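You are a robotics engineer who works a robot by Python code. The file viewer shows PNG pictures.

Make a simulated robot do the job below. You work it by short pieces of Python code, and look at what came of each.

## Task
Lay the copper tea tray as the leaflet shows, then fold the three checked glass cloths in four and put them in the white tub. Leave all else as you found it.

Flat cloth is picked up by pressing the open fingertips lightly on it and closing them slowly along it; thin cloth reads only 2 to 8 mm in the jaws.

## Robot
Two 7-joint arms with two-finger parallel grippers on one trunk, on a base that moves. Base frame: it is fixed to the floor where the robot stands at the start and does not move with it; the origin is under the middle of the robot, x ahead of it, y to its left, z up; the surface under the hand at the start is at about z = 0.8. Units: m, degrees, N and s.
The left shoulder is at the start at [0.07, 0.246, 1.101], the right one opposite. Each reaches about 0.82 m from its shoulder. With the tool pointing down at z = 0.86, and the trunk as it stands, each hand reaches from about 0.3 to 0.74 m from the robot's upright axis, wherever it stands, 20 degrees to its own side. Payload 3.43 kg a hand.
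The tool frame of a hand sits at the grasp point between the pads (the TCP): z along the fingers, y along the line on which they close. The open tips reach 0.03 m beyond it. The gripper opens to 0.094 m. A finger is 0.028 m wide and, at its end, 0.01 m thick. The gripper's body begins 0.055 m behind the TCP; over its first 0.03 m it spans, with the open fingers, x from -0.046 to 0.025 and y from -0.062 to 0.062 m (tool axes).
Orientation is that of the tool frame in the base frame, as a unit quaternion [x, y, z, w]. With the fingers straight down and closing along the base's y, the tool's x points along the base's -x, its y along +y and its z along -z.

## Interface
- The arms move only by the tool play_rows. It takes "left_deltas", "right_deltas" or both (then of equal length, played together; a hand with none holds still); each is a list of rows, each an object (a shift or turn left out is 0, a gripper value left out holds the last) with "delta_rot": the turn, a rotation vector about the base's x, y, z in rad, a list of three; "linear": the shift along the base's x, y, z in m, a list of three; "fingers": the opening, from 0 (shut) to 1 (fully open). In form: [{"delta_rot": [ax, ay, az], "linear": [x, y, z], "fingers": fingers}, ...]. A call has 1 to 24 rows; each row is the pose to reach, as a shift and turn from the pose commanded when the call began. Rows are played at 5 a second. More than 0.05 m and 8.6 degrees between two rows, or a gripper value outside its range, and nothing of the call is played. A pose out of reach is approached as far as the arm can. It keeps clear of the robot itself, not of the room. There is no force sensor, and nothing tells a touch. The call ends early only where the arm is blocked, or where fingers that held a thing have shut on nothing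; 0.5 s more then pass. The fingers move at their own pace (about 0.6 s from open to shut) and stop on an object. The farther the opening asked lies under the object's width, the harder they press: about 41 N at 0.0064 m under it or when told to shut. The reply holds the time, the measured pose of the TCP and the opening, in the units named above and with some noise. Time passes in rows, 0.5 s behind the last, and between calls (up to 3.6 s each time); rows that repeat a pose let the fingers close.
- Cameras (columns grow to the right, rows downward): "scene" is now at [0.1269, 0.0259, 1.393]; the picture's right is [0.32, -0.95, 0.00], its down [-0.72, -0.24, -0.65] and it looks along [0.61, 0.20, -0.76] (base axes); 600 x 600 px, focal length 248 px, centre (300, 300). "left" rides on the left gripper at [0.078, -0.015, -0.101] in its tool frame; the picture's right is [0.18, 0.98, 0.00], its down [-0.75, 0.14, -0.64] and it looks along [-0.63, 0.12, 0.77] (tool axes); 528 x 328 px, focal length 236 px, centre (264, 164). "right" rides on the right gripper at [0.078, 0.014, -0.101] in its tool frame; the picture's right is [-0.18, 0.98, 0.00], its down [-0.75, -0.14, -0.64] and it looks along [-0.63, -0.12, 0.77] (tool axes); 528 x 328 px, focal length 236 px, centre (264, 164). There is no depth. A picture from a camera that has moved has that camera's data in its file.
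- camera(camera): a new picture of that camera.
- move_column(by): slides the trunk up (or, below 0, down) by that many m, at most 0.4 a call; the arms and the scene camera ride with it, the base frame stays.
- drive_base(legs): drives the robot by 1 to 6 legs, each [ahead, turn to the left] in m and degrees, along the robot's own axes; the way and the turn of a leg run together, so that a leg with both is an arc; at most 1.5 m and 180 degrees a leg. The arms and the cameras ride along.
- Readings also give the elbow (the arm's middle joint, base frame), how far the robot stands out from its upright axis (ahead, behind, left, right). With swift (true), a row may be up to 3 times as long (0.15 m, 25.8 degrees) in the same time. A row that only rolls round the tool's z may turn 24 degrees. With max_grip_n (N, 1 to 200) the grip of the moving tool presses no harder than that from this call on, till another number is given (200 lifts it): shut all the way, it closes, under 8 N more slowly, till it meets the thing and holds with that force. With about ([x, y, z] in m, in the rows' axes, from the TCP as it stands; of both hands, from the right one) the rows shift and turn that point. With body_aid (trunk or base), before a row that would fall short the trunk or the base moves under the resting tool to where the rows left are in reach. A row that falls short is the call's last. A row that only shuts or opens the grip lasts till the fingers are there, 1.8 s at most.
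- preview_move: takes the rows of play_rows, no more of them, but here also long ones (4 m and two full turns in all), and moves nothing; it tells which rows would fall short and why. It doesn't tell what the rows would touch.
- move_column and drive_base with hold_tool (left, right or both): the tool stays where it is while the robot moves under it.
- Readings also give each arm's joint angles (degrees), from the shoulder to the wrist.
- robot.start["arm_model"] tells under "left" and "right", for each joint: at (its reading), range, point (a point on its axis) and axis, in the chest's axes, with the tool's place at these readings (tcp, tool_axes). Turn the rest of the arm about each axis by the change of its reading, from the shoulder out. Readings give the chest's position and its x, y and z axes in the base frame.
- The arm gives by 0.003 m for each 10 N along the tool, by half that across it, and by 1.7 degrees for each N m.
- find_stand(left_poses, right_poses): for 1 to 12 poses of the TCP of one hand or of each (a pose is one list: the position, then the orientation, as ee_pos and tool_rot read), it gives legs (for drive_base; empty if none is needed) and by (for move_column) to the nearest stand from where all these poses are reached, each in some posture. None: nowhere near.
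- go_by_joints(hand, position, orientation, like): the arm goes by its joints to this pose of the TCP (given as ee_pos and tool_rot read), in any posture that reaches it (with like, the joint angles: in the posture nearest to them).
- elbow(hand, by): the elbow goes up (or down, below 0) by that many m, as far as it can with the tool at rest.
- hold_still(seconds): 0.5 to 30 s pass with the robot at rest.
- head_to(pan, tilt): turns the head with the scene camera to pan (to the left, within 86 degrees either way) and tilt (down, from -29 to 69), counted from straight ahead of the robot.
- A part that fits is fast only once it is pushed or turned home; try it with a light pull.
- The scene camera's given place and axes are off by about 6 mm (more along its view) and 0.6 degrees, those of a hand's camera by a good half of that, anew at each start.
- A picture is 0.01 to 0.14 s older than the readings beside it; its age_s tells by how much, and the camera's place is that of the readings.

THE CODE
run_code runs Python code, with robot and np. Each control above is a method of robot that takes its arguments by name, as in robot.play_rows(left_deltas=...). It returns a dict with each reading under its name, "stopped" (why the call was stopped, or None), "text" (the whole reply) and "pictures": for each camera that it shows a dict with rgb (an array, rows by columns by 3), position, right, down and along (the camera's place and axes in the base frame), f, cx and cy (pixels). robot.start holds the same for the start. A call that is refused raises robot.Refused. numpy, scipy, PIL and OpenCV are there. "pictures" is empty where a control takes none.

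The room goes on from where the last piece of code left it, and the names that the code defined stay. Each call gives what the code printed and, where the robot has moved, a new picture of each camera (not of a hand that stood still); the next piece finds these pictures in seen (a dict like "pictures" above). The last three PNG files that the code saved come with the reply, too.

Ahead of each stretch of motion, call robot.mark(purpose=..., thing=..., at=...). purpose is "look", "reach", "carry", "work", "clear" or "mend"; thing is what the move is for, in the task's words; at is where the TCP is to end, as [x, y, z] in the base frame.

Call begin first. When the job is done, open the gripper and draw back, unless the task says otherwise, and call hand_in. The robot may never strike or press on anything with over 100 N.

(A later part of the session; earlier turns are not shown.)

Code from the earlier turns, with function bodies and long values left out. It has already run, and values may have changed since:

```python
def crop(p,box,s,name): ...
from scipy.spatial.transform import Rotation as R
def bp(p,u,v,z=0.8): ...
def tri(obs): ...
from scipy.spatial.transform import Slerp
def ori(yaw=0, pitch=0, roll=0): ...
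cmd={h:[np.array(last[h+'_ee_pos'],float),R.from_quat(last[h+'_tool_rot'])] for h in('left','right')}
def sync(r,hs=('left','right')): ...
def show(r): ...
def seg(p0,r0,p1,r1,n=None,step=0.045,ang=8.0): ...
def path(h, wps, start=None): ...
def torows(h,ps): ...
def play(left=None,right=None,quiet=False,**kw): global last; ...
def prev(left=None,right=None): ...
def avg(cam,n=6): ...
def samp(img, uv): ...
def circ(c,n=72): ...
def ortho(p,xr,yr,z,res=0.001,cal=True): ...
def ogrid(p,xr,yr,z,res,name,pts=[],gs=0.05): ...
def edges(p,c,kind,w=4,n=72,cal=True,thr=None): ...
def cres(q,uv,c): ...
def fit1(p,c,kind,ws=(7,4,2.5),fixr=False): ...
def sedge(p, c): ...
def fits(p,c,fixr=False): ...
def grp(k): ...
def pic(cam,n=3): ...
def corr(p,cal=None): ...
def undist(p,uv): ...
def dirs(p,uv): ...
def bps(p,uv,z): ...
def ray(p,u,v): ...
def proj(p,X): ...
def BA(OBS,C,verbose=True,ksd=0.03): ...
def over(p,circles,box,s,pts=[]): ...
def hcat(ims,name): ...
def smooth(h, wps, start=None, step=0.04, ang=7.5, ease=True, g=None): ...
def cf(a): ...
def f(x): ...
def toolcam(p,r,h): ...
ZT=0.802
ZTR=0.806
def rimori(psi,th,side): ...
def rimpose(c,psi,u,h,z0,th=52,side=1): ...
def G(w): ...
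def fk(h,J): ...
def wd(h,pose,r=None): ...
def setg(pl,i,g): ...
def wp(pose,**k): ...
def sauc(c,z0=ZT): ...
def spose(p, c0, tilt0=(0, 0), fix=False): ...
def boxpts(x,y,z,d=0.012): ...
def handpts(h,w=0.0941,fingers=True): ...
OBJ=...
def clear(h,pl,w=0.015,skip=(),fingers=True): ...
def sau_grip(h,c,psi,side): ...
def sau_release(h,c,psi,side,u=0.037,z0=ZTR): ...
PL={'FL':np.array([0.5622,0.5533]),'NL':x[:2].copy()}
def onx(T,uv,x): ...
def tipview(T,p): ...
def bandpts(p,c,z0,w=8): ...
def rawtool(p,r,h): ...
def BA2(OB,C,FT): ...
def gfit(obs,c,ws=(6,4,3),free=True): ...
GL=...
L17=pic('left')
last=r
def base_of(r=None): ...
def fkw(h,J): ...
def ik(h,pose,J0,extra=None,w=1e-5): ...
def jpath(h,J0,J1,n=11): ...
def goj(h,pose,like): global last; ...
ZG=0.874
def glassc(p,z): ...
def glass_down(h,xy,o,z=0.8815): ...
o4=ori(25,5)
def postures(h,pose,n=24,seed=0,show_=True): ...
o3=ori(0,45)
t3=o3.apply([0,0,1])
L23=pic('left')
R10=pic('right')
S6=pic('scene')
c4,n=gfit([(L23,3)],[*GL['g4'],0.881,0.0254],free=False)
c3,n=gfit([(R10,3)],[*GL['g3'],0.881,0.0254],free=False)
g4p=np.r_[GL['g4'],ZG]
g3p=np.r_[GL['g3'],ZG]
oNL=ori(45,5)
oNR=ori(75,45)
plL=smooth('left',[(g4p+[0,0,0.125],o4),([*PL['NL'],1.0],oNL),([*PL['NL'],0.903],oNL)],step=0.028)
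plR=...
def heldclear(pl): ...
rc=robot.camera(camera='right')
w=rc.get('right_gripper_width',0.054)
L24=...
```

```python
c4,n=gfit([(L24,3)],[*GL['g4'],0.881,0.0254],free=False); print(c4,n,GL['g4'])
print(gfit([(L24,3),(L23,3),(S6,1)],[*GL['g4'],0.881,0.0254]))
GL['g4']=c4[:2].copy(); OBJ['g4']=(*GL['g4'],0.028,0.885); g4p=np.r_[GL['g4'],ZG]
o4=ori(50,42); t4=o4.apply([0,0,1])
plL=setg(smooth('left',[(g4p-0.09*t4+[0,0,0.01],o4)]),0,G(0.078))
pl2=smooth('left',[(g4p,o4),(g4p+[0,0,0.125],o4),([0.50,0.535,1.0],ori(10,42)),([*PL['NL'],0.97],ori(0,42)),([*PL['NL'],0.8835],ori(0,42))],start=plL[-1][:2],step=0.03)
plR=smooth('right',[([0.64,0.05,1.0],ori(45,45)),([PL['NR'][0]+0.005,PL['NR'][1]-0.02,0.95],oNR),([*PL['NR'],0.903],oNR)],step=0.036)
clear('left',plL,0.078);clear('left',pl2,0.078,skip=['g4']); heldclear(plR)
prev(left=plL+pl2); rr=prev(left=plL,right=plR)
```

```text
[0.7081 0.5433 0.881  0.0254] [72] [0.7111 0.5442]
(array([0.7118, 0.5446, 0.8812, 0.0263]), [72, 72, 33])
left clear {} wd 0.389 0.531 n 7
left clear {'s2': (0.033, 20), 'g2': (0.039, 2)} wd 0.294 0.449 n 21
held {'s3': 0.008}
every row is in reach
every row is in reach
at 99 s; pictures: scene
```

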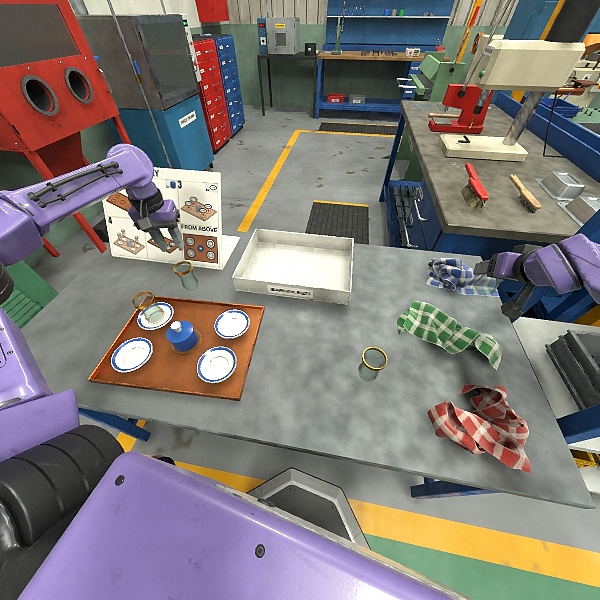

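```python
robot.mark(purpose='mend',thing='tea glass that slipped from the left jaws',at=list(g4p))
r=play(left=plL)
robot.mark(purpose='carry',thing='tea glass',at=[*PL['NR'],0.8835])
r=play(right=plR)
L25=pic('left');R12=pic('right')
c4,n=gfit([(L25,3)],[*GL['g4'],0.881,0.0258],free=False); print(c4,n)
hcat([over(L25,glassc(c4,0.802),(190,0,340,200),5),over(R12,glassc(np.array(r['right_ee_pos']),r['right_ee_pos'][2]-0.072)+[(*PL['NR'],ZTR+0.0062,0.0254)],(190,0,340,200),5)],'a.png')
```

```text
t 101.4 stopped None
  left [0.6688, 0.4967, 0.9512] err [-0.0006 -0.0005  0.0003] 0.3deg w 0.0778 J [151.0, 81.2, 23.9, 114.7, -101.0, -90.5, 113.6] el [0.28, 0.531, 1.137]
  right [0.849, -0.2709, 0.9926] err [0.     0.     0.0001] 0.1deg w 0.0566 J [124.9, 43.1, 45.4, 89.4, 69.4, 43.4, -139.9] el [0.427, -0.429, 1.213]
t 103.1 stopped stopped in row 5 (right hand): the held thing left the tool; the commanded pose is now the measured one
  left [0.6689, 0.4968, 0.9513] err [-0.0005 -0.0004  0.0004] 0.3deg w 0.0778 J [151.0, 81.2, 24.0, 114.7, -101.0, -90.5, 113.5] el [0.28, 0.531, 1.137]
  right [0.7634, -0.141, 0.9957] err [ 0.2743 -0.4506  0.0927] 55.2deg w 0.0417 J [130.0, 41.5, 47.7, 109.2, 63.3, 42.1, -132.5] el [0.42, -0.421, 1.234]
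time_s: 103.1
left_ee_pos: [0.6689, 0.4968, 0.9513]
left_tool_rot: [-0.394, 0.846, 0.15, 0.327]
left_gripper_width: 0.0778
left_joint angles: [151.0, 81.2, 24.0, 114.7, -101.0, -90.5, 113.5]
left_elbow: [0.28, 0.531, 1.137]
right_ee_pos: [0.7634, -0.141, 0.9957]
right_tool_rot: [-0.159, 0.909, 0.065, 0.38]
right_gripper_width: 0.0417
right_joint angles: [130.0, 41.5, 47.7, 109.2, 63.3, 42.1, -132.5]
right_elbow: [0.42, -0.421, 1.234]
right joints allow a turn about the tool's z of: [360.0, -320.0]
trunk travel left (down, up): [-0.681, 0.159]
robot x, y, heading: [0.1575, 0.0002, 0.1]
stands out: [0.64, 0.27, 0.6, 0.5]
chest position: [0.1597, 0.0001, 1.1007]
chest axes: [[1.0, 0.001, -0.0002], [-0.001, 1.0, -0.0001], [0.0002, 0.0001, 1.0]]
head pan, tilt: [18.5, 49.8]
stopped in row 5 (right hand): the held thing left the tool; the commanded pose is now the measured one
[0.7079 0.5424 0.881  0.0258] [70]
at 104 s; pictures: scene, right, left, a.png
```

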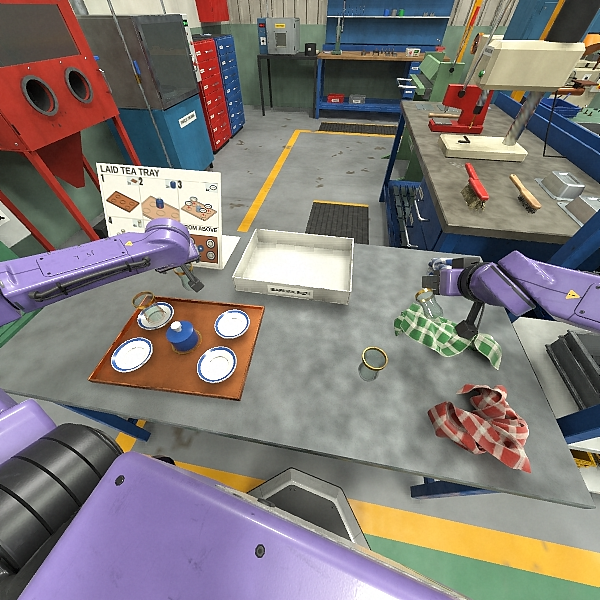

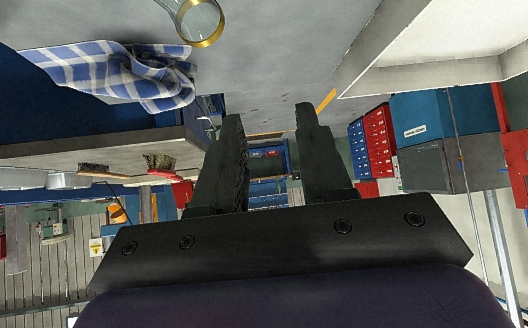

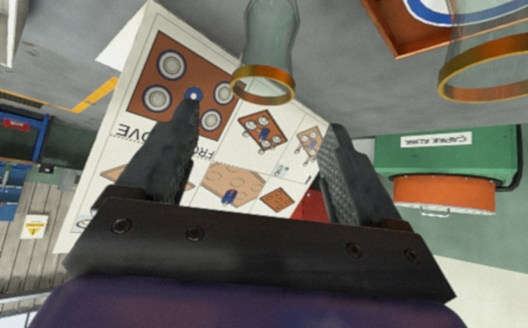

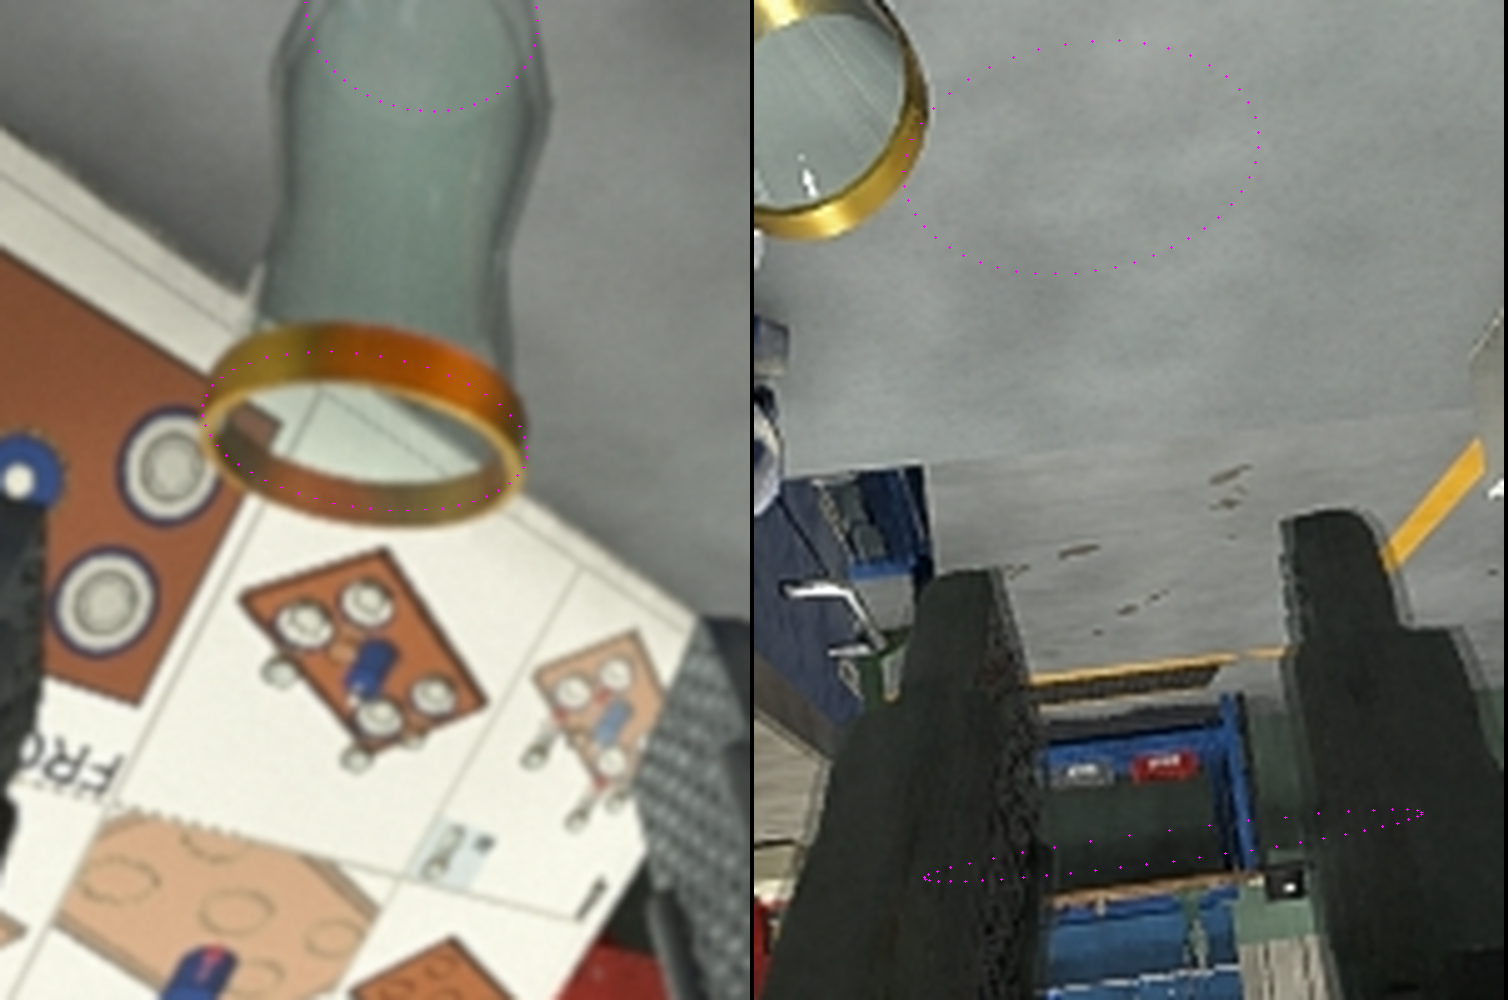

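```python
S7=pic('scene',6); R13=pic('right',4)
crop(S7,(385,270,485,360),12,'a.png'); crop(R13,(120,0,300,120),7,'b.png')
```

```text
at 104 s; pictures: a.png, b.png
```

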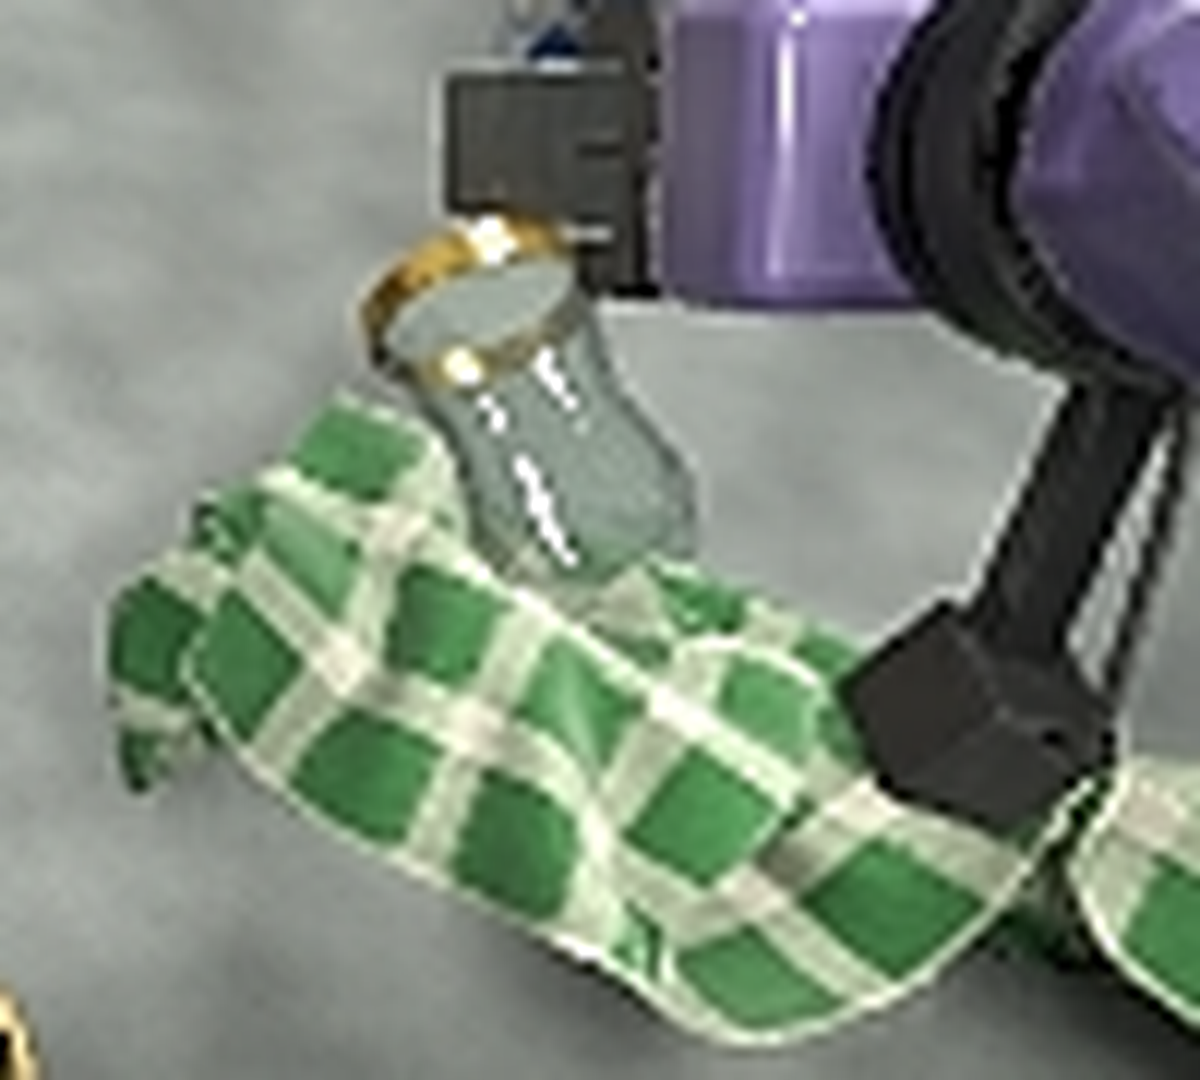

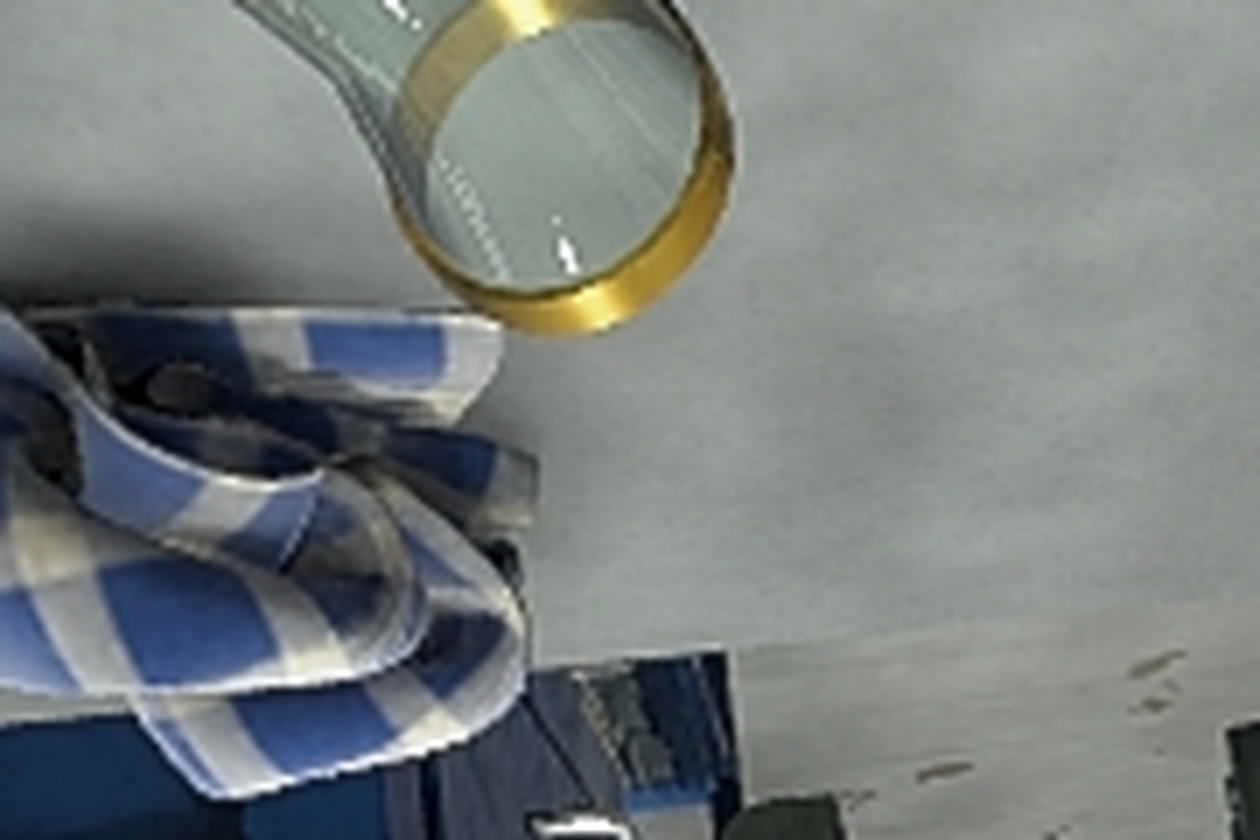

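```python
GL['g4']=c4[:2].copy(); OBJ['g4']=(*GL['g4'],0.028,0.885)
def wpose(xy,z0,o,dz=0.0): return (np.r_[xy[:2],z0+0.044+dz]-0.010*o.apply([0,0,1]),o)
o4=ori(52,44)
a=wpose(GL['g4'],ZT,o4)
plL=smooth('left',[(a[0]-0.06*o4.apply([0,0,1]),o4),a],step=0.03)
oNL=ori(0,44); ZW=0.8115
pl2=smooth('left',[wpose(GL['g4'],ZT,o4,0.125),wpose([0.52,0.535],ZT,ori(15,44),0.128),wpose(PL['NL'],ZW,oNL,0.08),wpose(PL['NL'],ZW,oNL,0.02)],start=a,step=0.03)
clear('left',plL,0.078);clear('left',pl2+[(*wpose(PL['NL'],ZW,oNL),None)],0.066,skip=['g4']); prev(left=plL+pl2)
def heldclear(pl):
    b={}
    for q,o,g in pl:
        q=q+0.01*o.apply([0,0,1])
        for k,(x,y,rr,zt) in OBJ.items():
            dr=np.hypot(q[0]-x,q[1]-y)-rr-0.027; dz=q[2]-0.044-zt; d=np.hypot(max(dr,0),max(dz,0)); b[k]=min(b.get(k,9),round(float(d),3))
    print('held',{k:v for k,v in b.items() if v<0.04})
heldclear(pl2)
```

```text
left clear {'s4': (0.036, 3), 'g2': (0.034, 4), 'g4': (0.011, 4)} wd 0.394 0.449 n 5
left clear {'s2': (0.013, 17), 'g2': (0.036, 0)} wd 0.29 0.445 n 18
every row is in reach
held {'s2': 0.009, 'g2': 0.029, 'g4': 0.0}
at 104 s; pictures: scene
```

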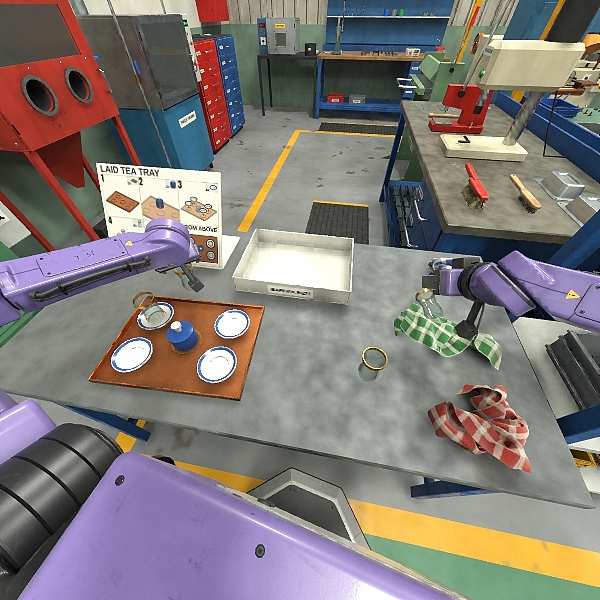

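```python
robot.mark(purpose='mend',thing='tea glass that slipped from the left jaws',at=list(a[0]))
r=play(left=plL)
r=play(left=path('left',[dict(g=0.0,n=1)]),max_grip_n=36)
L26=pic('left')
robot.mark(purpose='carry',thing='tea glass',at=list(wpose(PL['NL'],ZW,oNL)[0]))
r=play(left=path('left',[wp(wpose(GL['g4'],ZT,o4,0.02),n=1)]))
L27=pic('left')
hcat([over(L26,glassc(GL['g4'],ZT),(180,20,350,240),4),over(L27,glassc(GL['g4'],ZT+0.02),(180,20,350,240),4)],'a.png')
```

```text
t 105.2 stopped None
  left [0.7028, 0.5363, 0.8538] err [-0.0008 -0.0006  0.0006] 0.3deg w 0.0778 J [130.1, 67.2, 22.4, 100.2, -113.8, -66.6, 120.9] el [0.341, 0.509, 1.159]
  right [0.7637, -0.1408, 0.9959] err [0.0003 0.0002 0.0002] 0.2deg w 0.0297 J [130.0, 41.4, 47.7, 109.0, 63.5, 42.1, -132.6] el [0.42, -0.421, 1.234]
t 106.5 stopped None
  left [0.7032, 0.5367, 0.8533] err [-0.0004 -0.0002  0.0001] 0.3deg w 0.049 J [129.9, 67.0, 22.4, 100.0, -113.8, -66.5, 120.9] el [0.341, 0.509, 1.159]
  right [0.7637, -0.1409, 0.9958] err [0.0003 0.0001 0.0001] 0.2deg w 0.0297 J [130.0, 41.4, 47.7, 109.0, 63.5, 42.1, -132.6] el [0.42, -0.421, 1.234]
t 107.3 stopped None
  left [0.7029, 0.5367, 0.8738] err [-0.0007 -0.0002  0.0006] 0.3deg w 0.049 J [134.0, 68.6, 22.0, 101.3, -111.4, -69.0, 118.4] el [0.332, 0.512, 1.162]
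  right [0.7637, -0.1408, 0.9959] err [0.0003 0.0002 0.0002] 0.2deg w 0.0297 J [130.0, 41.4, 47.7, 109.0, 63.5, 42.1, -132.6] el [0.42, -0.421, 1.234]
at 107 s; pictures: scene, left, a.png
```

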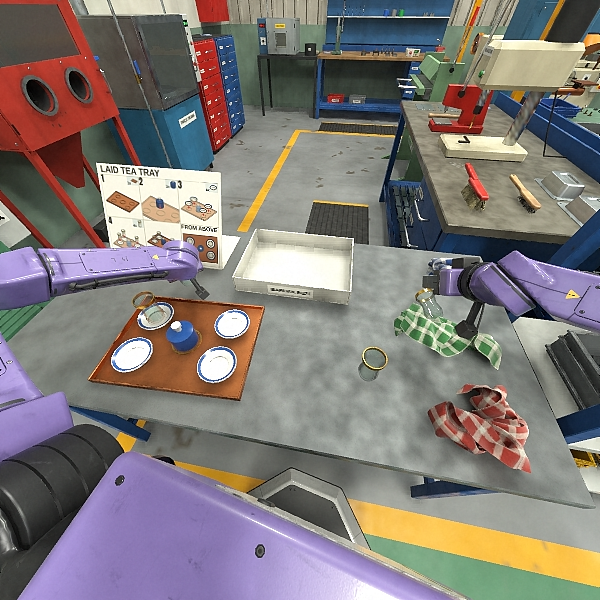

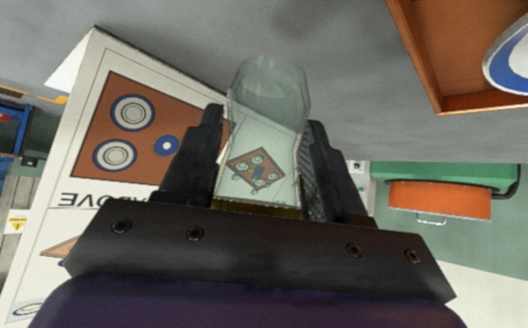

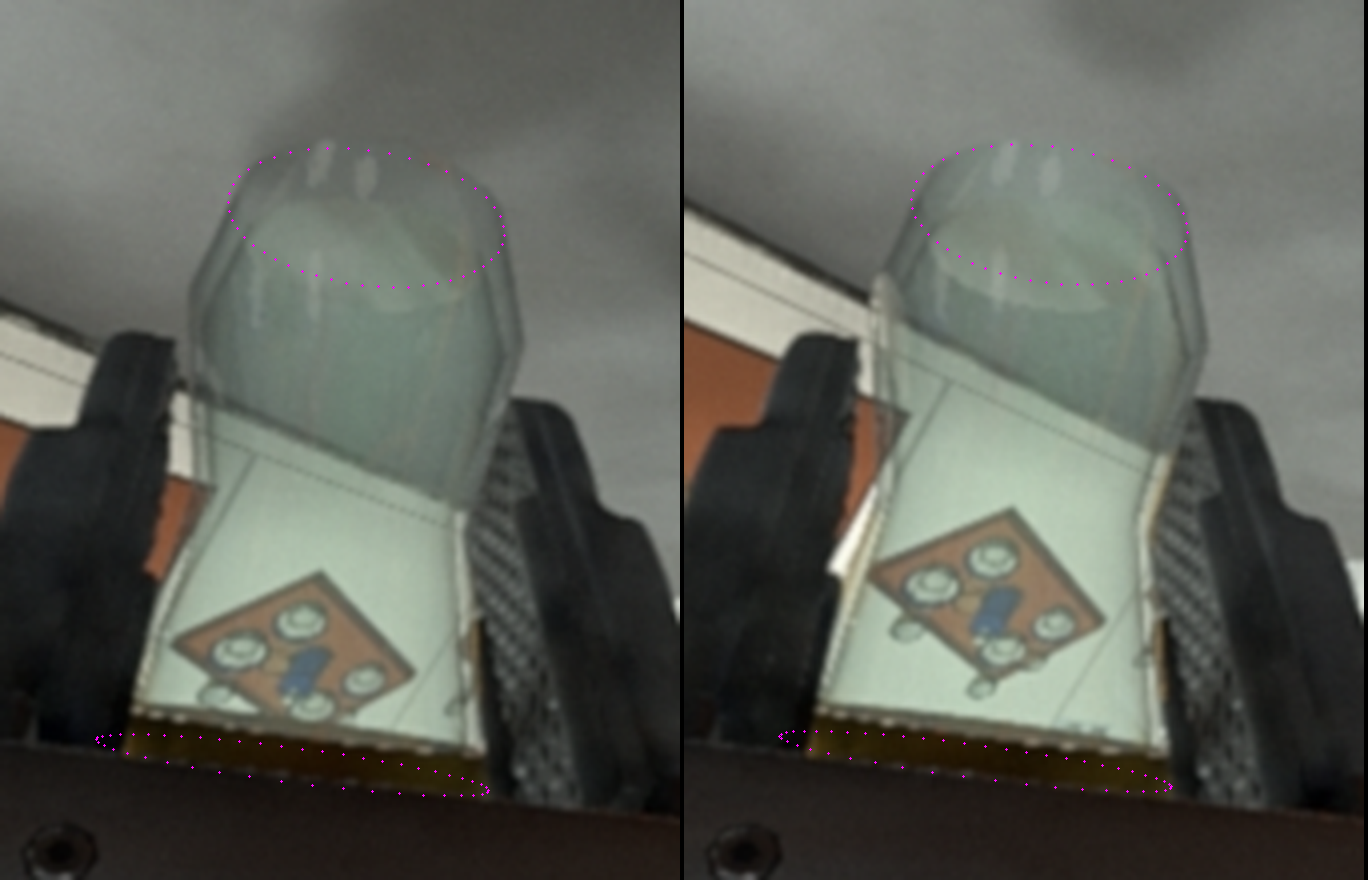

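```python
del OBJ['g4']
pl2=smooth('left',[wpose(GL['g4'],ZT,o4,0.12),wpose([0.52,0.535],ZT,ori(15,44),0.122),wpose(PL['NL'],ZW,oNL,0.08),wpose(PL['NL'],ZW,oNL,0.016)],step=0.028)
heldclear(pl2)
r=play(left=pl2); L28=pic('left')
cc=np.array(r['left_ee_pos'])+0.01*oNL.apply([0,0,1])
hcat([over(L28,glassc(cc,cc[2]-0.044)+[(*PL['NL'],ZTR+0.0062,0.0254)],(150,0,380,240),5)],'a.png')
print(spose(L28,[*PL['NL'],ZTR+0.001],fix=True),PL['NL'])
```

```text
held {'s2': 0.005, 'g2': 0.026}
t 110.9 stopped None
  left [0.4598, 0.5285, 0.9529] err [0.0233 0.0019 0.0742] 4.3deg w 0.049 J [90.4, 146.6, 88.6, 136.5, -71.2, -53.0, 5.8] el [0.004, 0.43, 1.093]
  right [0.763, -0.1406, 0.996] err [-0.0004  0.0004  0.0003] 0.2deg w 0.0297 J [130.7, 41.5, 47.8, 109.1, 64.5, 42.4, -133.5] el [0.418, -0.422, 1.231]
numpy/_core/fromnumeric.py:3860: RuntimeWarning: Mean of empty slice.
  return _methods._mean(a, axis=axis, dtype=dtype,
numpy/_core/_methods.py:144: RuntimeWarning: invalid value encountered in scalar divide
  ret = ret.dtype.type(ret / rcount)
(array([0.4434, 0.5266, 0.807 , 0.    , 0.    ]), np.int64(0), np.float64(nan)) [0.4434 0.5266]
at 111 s; pictures: scene, left, a.png
```

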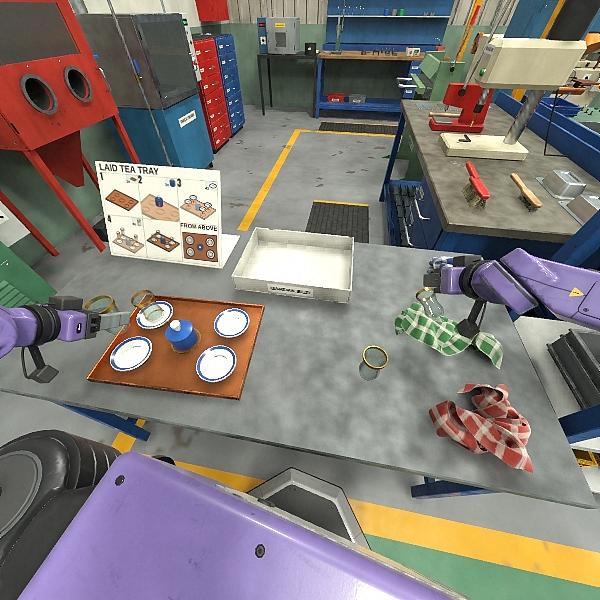

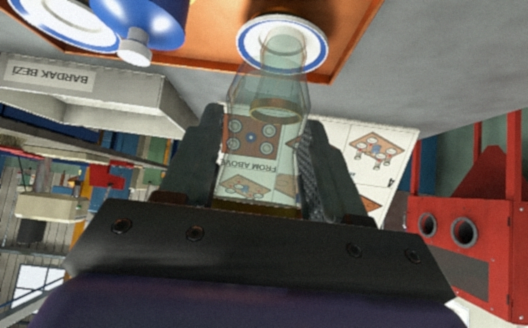

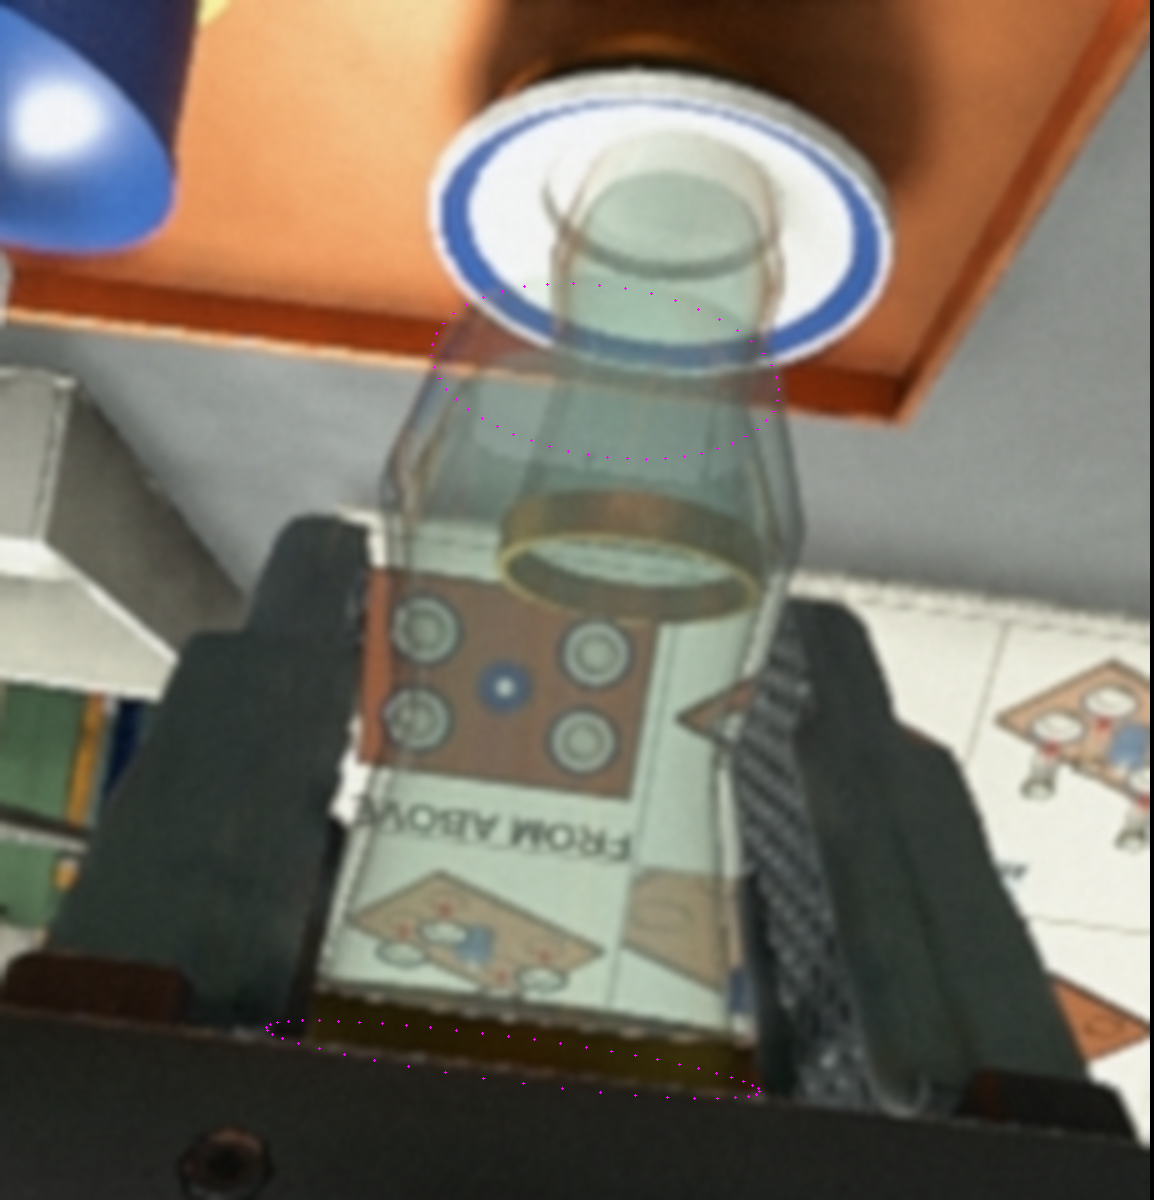

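```python
print(last['text'])
cur=(np.array(last['left_ee_pos']),R.from_quat(last['left_tool_rot']))
Jn=last['left_joint angles']
for ez in(1.0,1.05,1.1,1.15,1.2,1.25,1.3):
    J,e=ik('left',cur,Jn,lambda J,pts:[0.3*(pts[3][2]-ez)]); print(ez,J.round(0),round(e,4),fkw('left',J)[2][3])
for yw in(0,20,40):
  tgt=wpose(PL['NL'],ZW,ori(yw,44)); print('yaw',yw,wd('left',tgt))
  for ez in(1.0,1.05,1.1,1.15,1.2):
    J,e=ik('left',tgt,Jn,lambda J,pts:[0.3*(pts[3][2]-ez)]); print('  ',ez,J.round(0),round(e,4),fkw('left',J)[2][3])
```

```text
time_s: 110.9
left_ee_pos: [0.4598, 0.5285, 0.9529]
left_tool_rot: [-0.035, 0.926, 0.014, 0.376]
left_gripper_width: 0.049
left_joint angles: [90.4, 146.6, 88.6, 136.5, -71.2, -53.0, 5.8]
left_elbow: [0.004, 0.43, 1.093]
left hand out of reach, approached as far as the arm can: row 14 (row 14: joint 2 at its end (1 is at the shoulder); short by 0.022 m and 4.0 degrees)
right_ee_pos: [0.763, -0.1406, 0.996]
right_tool_rot: [-0.159, 0.909, 0.066, 0.379]
right_gripper_width: 0.0297
right_joint angles: [130.7, 41.5, 47.8, 109.1, 64.5, 42.4, -133.5]
right_elbow: [0.418, -0.422, 1.231]
left joints allow a turn about the tool's z of: [180.0, -170.0]
trunk travel left (down, up): [-0.681, 0.159]
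robot x, y, heading: [0.1575, 0.0002, 0.1]
stands out: [0.64, 0.27, 0.58, 0.5]
chest position: [0.1596, 0.0004, 1.0954]
chest axes: [[1.0, 0.001, 0.0], [-0.001, 1.0, -0.0004], [0.0, 0.0004, 1.0]]
head pan, tilt: [18.5, 49.8]
1.0 [111. 145.  82. 135. -74. -74.  14.] 0.0098 [0.0253 0.4365 1.0109]
1.05 [100. 145.  86. 135. -73. -63.  11.] 0.0066 [0.0126 0.4367 1.0539]
1.1 [ 89. 145.  90. 136. -71. -53.   7.] 0.0052 [0.0087 0.4367 1.1003]
1.15 [ 77. 145.  94. 135. -68. -43.   2.] 0.0062 [0.0147 0.4367 1.1466]
1.2 [ 66. 145.  98. 135. -62. -34.  -4.] 0.0095 [0.0289 0.4366 1.188 ]
1.25 [ 57. 145. 101. 134. -55. -27. -11.] 0.0143 [0.0474 0.4364 1.2208]
1.3 [ 49. 145. 104. 133. -46. -22. -20.] 0.0195 [0.066  0.4362 1.2444]
yaw 0 0.3055100313691849
   1.0 [ 97. 145.  70. 130. -77. -49.  -8.] 0.0193 [0.0107 0.4352 1.0574]
   1.05 [ 90. 145.  71. 131. -76. -41. -11.] 0.0123 [0.0079 0.4355 1.0844]
   1.1 [ 83. 145.  73. 132. -74. -34. -16.] 0.0053 [0.0086 0.4357 1.1136]
   1.15 [ 74. 144.  76. 133. -68. -25. -22.] 0.0 [0.0175 0.4389 1.15  ]
   1.2 [ 59. 142.  82. 133. -49. -14. -41.] 0.0 [0.0469 0.4481 1.1999]
yaw 20 0.26516131628343687
   1.0 [  96.  145.   67.  140. -113.  -50.   39.] 0.0203 [0.0098 0.4348 1.0605]
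   1.05 [  89.  145.   69.  140. -116.  -43.   41.] 0.0134 [0.0075 0.4351 1.0871]
   1.1 [  82.  145.   72.  141. -119.  -36.   43.] 0.0064 [0.0086 0.4355 1.1162]
   1.15 [  74.  145.   75.  141. -124.  -28.   48.] 0.0 [0.0157 0.4369 1.15  ]
   1.2 [  59.  142.   81.  141. -141.  -20.   68.] 0.0 [0.0454 0.4468 1.1999]
yaw 40 0.23925488566188316
   1.0 [ 106.  145.   61.  142. -125.  -68.   68.] 0.022 [0.0188 0.4336 1.0211]
   1.05 [  98.  144.   64.  142. -126.  -61.   69.] 0.0212 [0.0143 0.4377 1.05  ]
   1.1 [  86.  140.   70.  142. -130.  -54.   78.] 0.0212 [0.0255 0.4546 1.1   ]
   1.15 [  71.  137.   77.  142. -135.  -47.   88.] 0.0212 [0.0463 0.4664 1.15  ]
   1.2 [  55.  135.   87.  142. -144.  -41.  101.] 0.0212 [0.0779 0.4723 1.1999]
at 111 s; pictures: none, as the robot has not moved
```

```python
sync(last,['left'])
_play0=play
def play(left=None,right=None,quiet=False,**kw):
    global last
    ps={k:list(v) for k,v in(('left',left),('right',right)) if v}
    n=max(len(v) for v in ps.values())
    for v in ps.values():
        while len(v)<n: v.append((v[-1][0],v[-1][1],None))
    k=int(np.ceil(n/24)); sz=int(np.ceil(n/k))
    for i in range(0,n,sz):
        a={h+'_deltas':torows(h,v[i:i+sz]) for h,v in ps.items()}
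        r=robot.play_rows(**a,**kw); last=r
        for h,v in ps.items():
            e=v[i:i+sz][-1]; cmd[h]=[e[0].copy(),e[1]]
        short=[l for l in r['text'].split('\n') if 'out of reach' in l or 'short by' in l]
        if r['stopped'] or short:
            show(r); print('!!',short); sync(r,ps.keys()); r['bad']=True; return r
    if not quiet: show(r)
    return r
for yw in(-10,-20,-30):
    o=ori(yw,44)
    pl=smooth('left',[wpose(PL['NL']+[0.012,0],ZW,ori(yw*0.8,44),0.075),wpose(PL['NL'],ZW,o,0.04),wpose(PL['NL'],ZW,o,0.0)],step=0.025)
    print(yw); prev(left=pl); clear('left',pl,0.066)
    for ez in(1.05,1.1,1.15):
        J,e=ik('left',pl[-1],Jn,lambda J,pts:[0.3*(pts[3][2]-ez)]); print('  ',ez,J.round(0),round(e,4),fkw('left',J)[2][3])
```

```text
-10
every row is in reach
left clear {'s2': (0.013, 5)} wd 0.298 0.328 n 6
   1.05 [ 94. 145.  71. 127. -62. -50. -28.] 0.0073 [0.009  0.4354 1.0706]
   1.1 [ 86. 145.  73. 128. -58. -42. -34.] 0.0001 [0.0078 0.4357 1.1002]
   1.15 [ 73. 142.  77. 128. -47. -32. -45.] 0.0 [0.025  0.4469 1.15  ]
-20
every row is in reach
left clear {'s2': (0.013, 6)} wd 0.299 0.351 n 7
   1.05 [ 99. 145.  71. 123. -53. -60. -38.] 0.0004 [0.012  0.4354 1.051 ]
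   1.1 [ 86. 142.  74. 123. -46. -50. -47.] 0.0 [0.0186 0.4476 1.1   ]
   1.15 [ 72. 139.  78. 123. -34. -41. -59.] 0.0 [0.0362 0.4577 1.15  ]
-30
every row is in reach
left clear {'s2': (0.013, 7)} wd 0.3 0.374 n 8
   1.05 [100. 141.  71. 118. -45. -68. -47.] 0.0 [0.0253 0.4494 1.05  ]
   1.1 [ 86. 138.  75. 118. -37. -59. -56.] 0.0 [0.0325 0.4612 1.1   ]
   1.15 [ 71. 136.  80. 118. -25. -50. -68.] 0.0 [0.0507 0.4701 1.15  ]
at 111 s; pictures: scene
```

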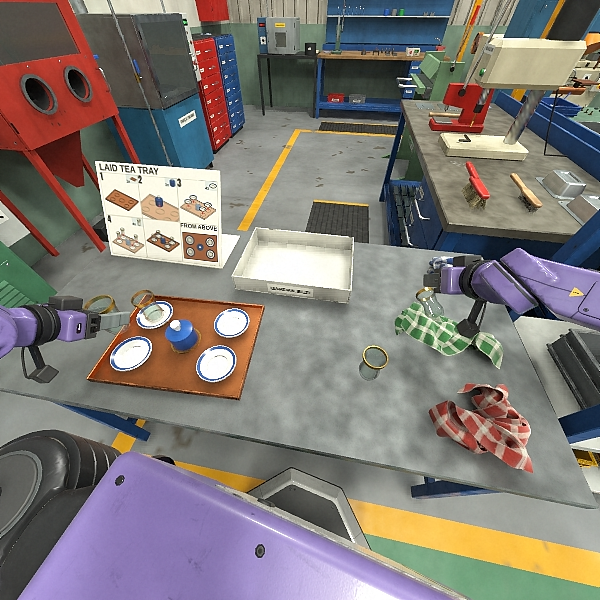

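```python
oNL=ori(-25,44)
robot.mark(purpose='carry',thing='tea glass',at=list(wpose(PL['NL'],ZW,oNL)[0]))
pl=smooth('left',[wpose(PL['NL']+[0.012,0],ZW,ori(-20,44),0.075),wpose(PL['NL'],ZW,oNL,0.04),wpose(PL['NL'],ZW,oNL,0.015)],step=0.025)
r=play(left=pl); L28=pic('left')
cc=np.array(r['left_ee_pos'])+0.01*oNL.apply([0,0,1])
hcat([over(L28,glassc(cc,cc[2]-0.044)+[(*PL['NL'],ZTR+0.0062,0.0254)],(150,0,380,240),4)],'a.png')
print(spose(L28,[*PL['NL'],ZTR+0.001],fix=True),PL['NL'])
```

```text
t 112.9 stopped None
  left [0.437, 0.5296, 0.8772] err [-0.0001  0.     -0.0005] 0.4deg w 0.049 J [102.4, 144.3, 72.7, 121.1, -48.5, -69.3, -38.6] el [0.018, 0.438, 1.04]
  right [0.7632, -0.1408, 0.9959] err [-0.0002  0.0002  0.0002] 0.2deg w 0.0297 J [130.6, 41.5, 47.8, 109.1, 64.5, 42.4, -133.5] el [0.418, -0.422, 1.231]
(array([ 0.4439,  0.5267,  0.807 , -0.    , -0.    ]), np.int64(67), np.float64(0.21303319444700416)) [0.4434 0.5266]
at 113 s; pictures: scene, left, a.png
```

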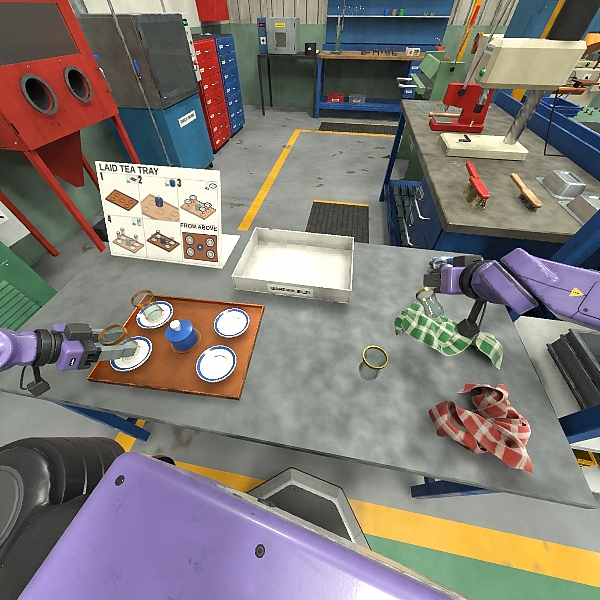

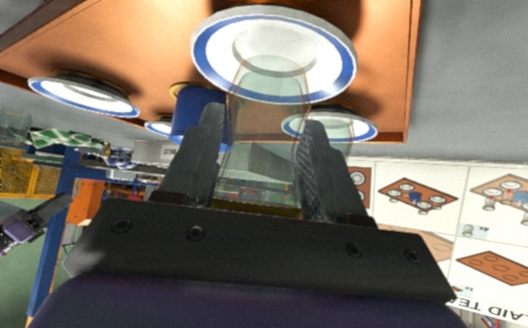

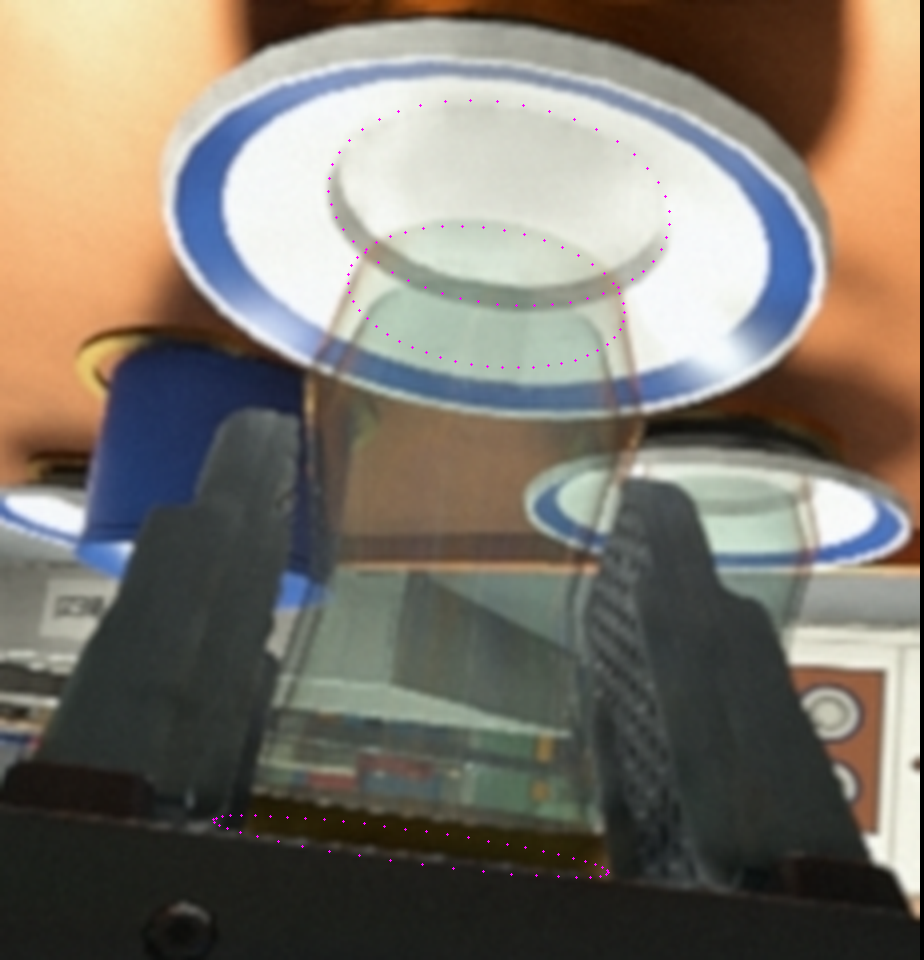

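```python
def glass_down(h,xy,o,dz=0.0):
    r=play(**{h:path(h,[wp(wpose(xy,ZW,o,dz+0.007),n=1),wp(wpose(xy,ZW,o,dz+0.002),n=1),wp(wpose(xy,ZW,o,dz),n=1)])})
    robot.mark(purpose='clear',thing='tea glass',at=list(wpose(xy,ZW,o,0.1)[0]))
    return play(**{h:path(h,[dict(g=G(0.078),n=1)])},quiet=True)
r=glass_down('left',PL['NL']+[0.0004,-0.0005],oNL)
OBJ['g4']=(*PL['NL'],0.028,0.894)
GL['g1']=gfit([(S7,1),(L17,1.5)],[*GL['g1'],0.881,0.0258],free=False)[0][:2]; print(GL['g1']); OBJ['g1']=(*GL['g1'],0.028,0.885)
for nm,pose in(('g1',wpose(GL['g1'],ZT,ori(-35,44))),('g1',wpose(GL['g1'],ZT,ori(-10,44))),('FR',wpose(PL['FR'],ZW,ori(50,44))),('FRup',wpose(PL['FR'],ZW,ori(50,44),0.06))):
    print(nm,wd('left',pose)); postures('left',pose,10)
```

```text
t 113.8 stopped None
  left [0.4378, 0.5288, 0.8624] err [ 0.0003 -0.0003 -0.0003] 0.4deg w 0.049 J [99.5, 143.1, 70.9, 120.5, -48.4, -64.6, -42.4] el [0.019, 0.442, 1.049]
  right [0.7632, -0.1407, 0.9959] err [-0.0002  0.0003  0.0002] 0.2deg w 0.0297 J [130.7, 41.5, 47.8, 109.1, 64.7, 42.5, -133.6] el [0.418, -0.422, 1.23]
[ 0.5961 -0.0454]
g1 0.34638875612617376
    [124.   7.  45. 124.  21.  48. -75.] el [0.482 0.261 1.238]
    [ 123.    7.   45.  124. -134.  -48.  130.] el [0.483 0.262 1.236]
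g1 0.3681085292945367
    [135. -14.  45. 119.  43.  55. -55.] el [0.44  0.156 1.274]
FR 0.30554017135254025
    [115.  63.  45. 133.   9. 109. -90.] el [0.372 0.496 1.139]
FRup 0.29245496186296327
    [127.  65.  45. 136.  16. 113. -98.] el [0.353 0.501 1.162]
at 114 s; pictures: scene, left
```

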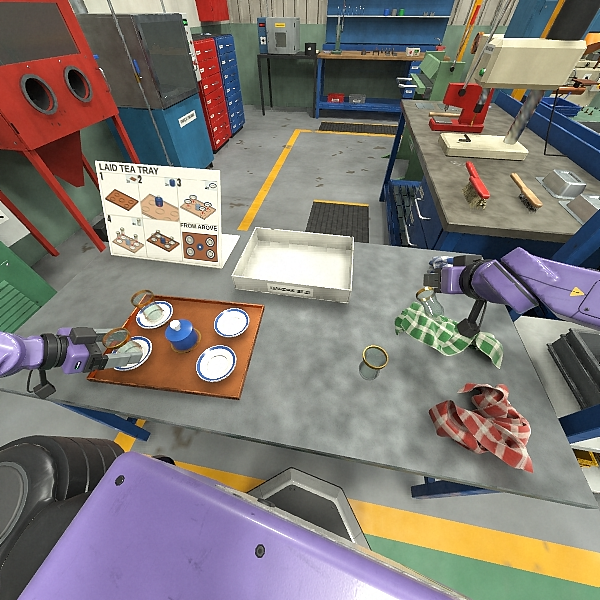

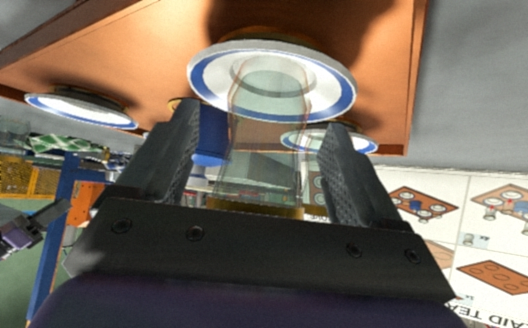

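```python
up=(cmd['left'][0]+[0.0,0.005,0.115],ori(-28,42))
pl=smooth('left',[(cmd['left'][0]+[-0.005,0.003,0.05],oNL),up])
clear('left',pl,0.078); prev(left=pl)
o1=ori(-30,44); pre=(wpose(GL['g1'],ZT,o1)[0]-0.09*o1.apply([0,0,1])+[0,0,0.03],o1)
Ju,e=ik('left',up,[115,144,75,122,-48,-80,-30],lambda J,pts:[0.3*(pts[3][2]-1.02)]); print(Ju,e)
def jposes(h,J0,J1,n=21):
    out=[]
    for t in np.linspace(0,1,n):
        p,M,pts=fkw(h,np.array(J0)*(1-t)+np.array(J1)*t); out.append((p,R.from_matrix(M),None))
    return out
for j3 in(45,60):
    J,e=ik('left',pre,[130,10,45,128,21,48,-75],lambda J,pts:[1e-3*(J[2]-j3)]); print(J,e,pre[0]); jpath('left',Ju,J); clear('left',jposes('left',Ju,J),0.078)
```

```text
left clear {'s2': (0.038, 0), 'g4': (0.011, 0)} wd 0.355 0.361 n 4
every row is in reach
[110.9518 140.7618  87.973  120.9123 -38.9611 -94.6573 -18.4597] 1.4255267139989567e-06
[164.7721  -3.2029  45.0604 140.2363  36.4819  27.5579 -43.4642] 1.5810407902233203e-05 [ 0.5359 -0.0106  0.9479]
   [0.4375 0.5341 0.9777] dir [ 0.5908 -0.3141 -0.7431] el [0.0373 0.4522 1.02  ]
   [0.5262 0.4391 1.0396] dir [ 0.6201 -0.5635 -0.5458] el [0.0977 0.4968 1.0259]
   [0.5696 0.3334 1.1033] dir [ 0.5247 -0.7657 -0.372 ] el [0.1625 0.5257 1.0471]
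   [0.5774 0.2292 1.1556] dir [ 0.3703 -0.8946 -0.2502] el [0.2256 0.5372 1.0826]
   [0.5627 0.1333 1.1877] dir [ 0.2205 -0.9566 -0.1903] el [0.2813 0.5306 1.1294]
   [0.5379 0.0491 1.1943] dir [ 0.1186 -0.9739 -0.1936] el [0.3249 0.5065 1.1831]
   [ 0.5131 -0.0194  1.1733] dir [ 0.0843 -0.9621 -0.2592] el [0.3536 0.4666 1.2385]
   [ 0.4963 -0.0661  1.1269] dir [ 0.1229 -0.9165 -0.3807] el [0.3663 0.4133 1.2896]
   [ 0.4934 -0.0833  1.0631] dir [ 0.2319 -0.8131 -0.534 ] el [0.3638 0.35   1.3309]
   [ 0.5075 -0.0649  0.997 ] dir [ 0.4005 -0.6254 -0.6697] el [0.3487 0.2806 1.3578]
   [ 0.5359 -0.0106  0.9479] dir [ 0.6016 -0.3474 -0.7193] el [0.325  0.2093 1.367 ]
left clear {} wd 0.271 0.361 n 21
[130.8213  23.4345  59.9933 140.2308  37.2306  63.002  -93.1812] 1.4329868239949565e-06 [ 0.5359 -0.0106  0.9479]
   [0.4375 0.5341 0.9777] dir [ 0.5908 -0.3141 -0.7431] el [0.0373 0.4522 1.02  ]
   [0.5206 0.4528 1.0353] dir [ 0.6601 -0.5367 -0.5256] el [0.083  0.4897 1.0301]
   [0.5717 0.3661 1.0934] dir [ 0.629  -0.7151 -0.3049] el [0.1337 0.517  1.046 ]
   [0.5996 0.2826 1.1433] dir [ 0.5551 -0.8237 -0.1154] el [0.187  0.5331 1.0673]
   [0.6138 0.205  1.1776] dir [ 0.4924 -0.8702  0.0165] el [0.2403 0.5372 1.0932]
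   [0.6201 0.1332 1.191 ] dir [ 0.4709 -0.8794  0.0707] el [0.2914 0.5293 1.1224]
   [0.6202 0.0675 1.1797] dir [ 0.4906 -0.8708  0.0337] el [0.338  0.5098 1.1537]
   [0.6122 0.0121 1.143 ] dir [ 0.5313 -0.8418 -0.0959] el [0.3781 0.4794 1.1852]
   [ 0.5945 -0.0247  1.0849] dir [ 0.5694 -0.7659 -0.2986] el [0.4104 0.4395 1.2152]
   [ 0.5679 -0.034   1.015 ] dir [ 0.5923 -0.6078 -0.529 ] el [0.4337 0.3918 1.242 ]
   [ 0.5359 -0.0106  0.9479] dir [ 0.6016 -0.3473 -0.7193] el [0.4475 0.3382 1.2637]
left clear {} wd 0.271 0.361 n 21
at 114 s; pictures: scene
```

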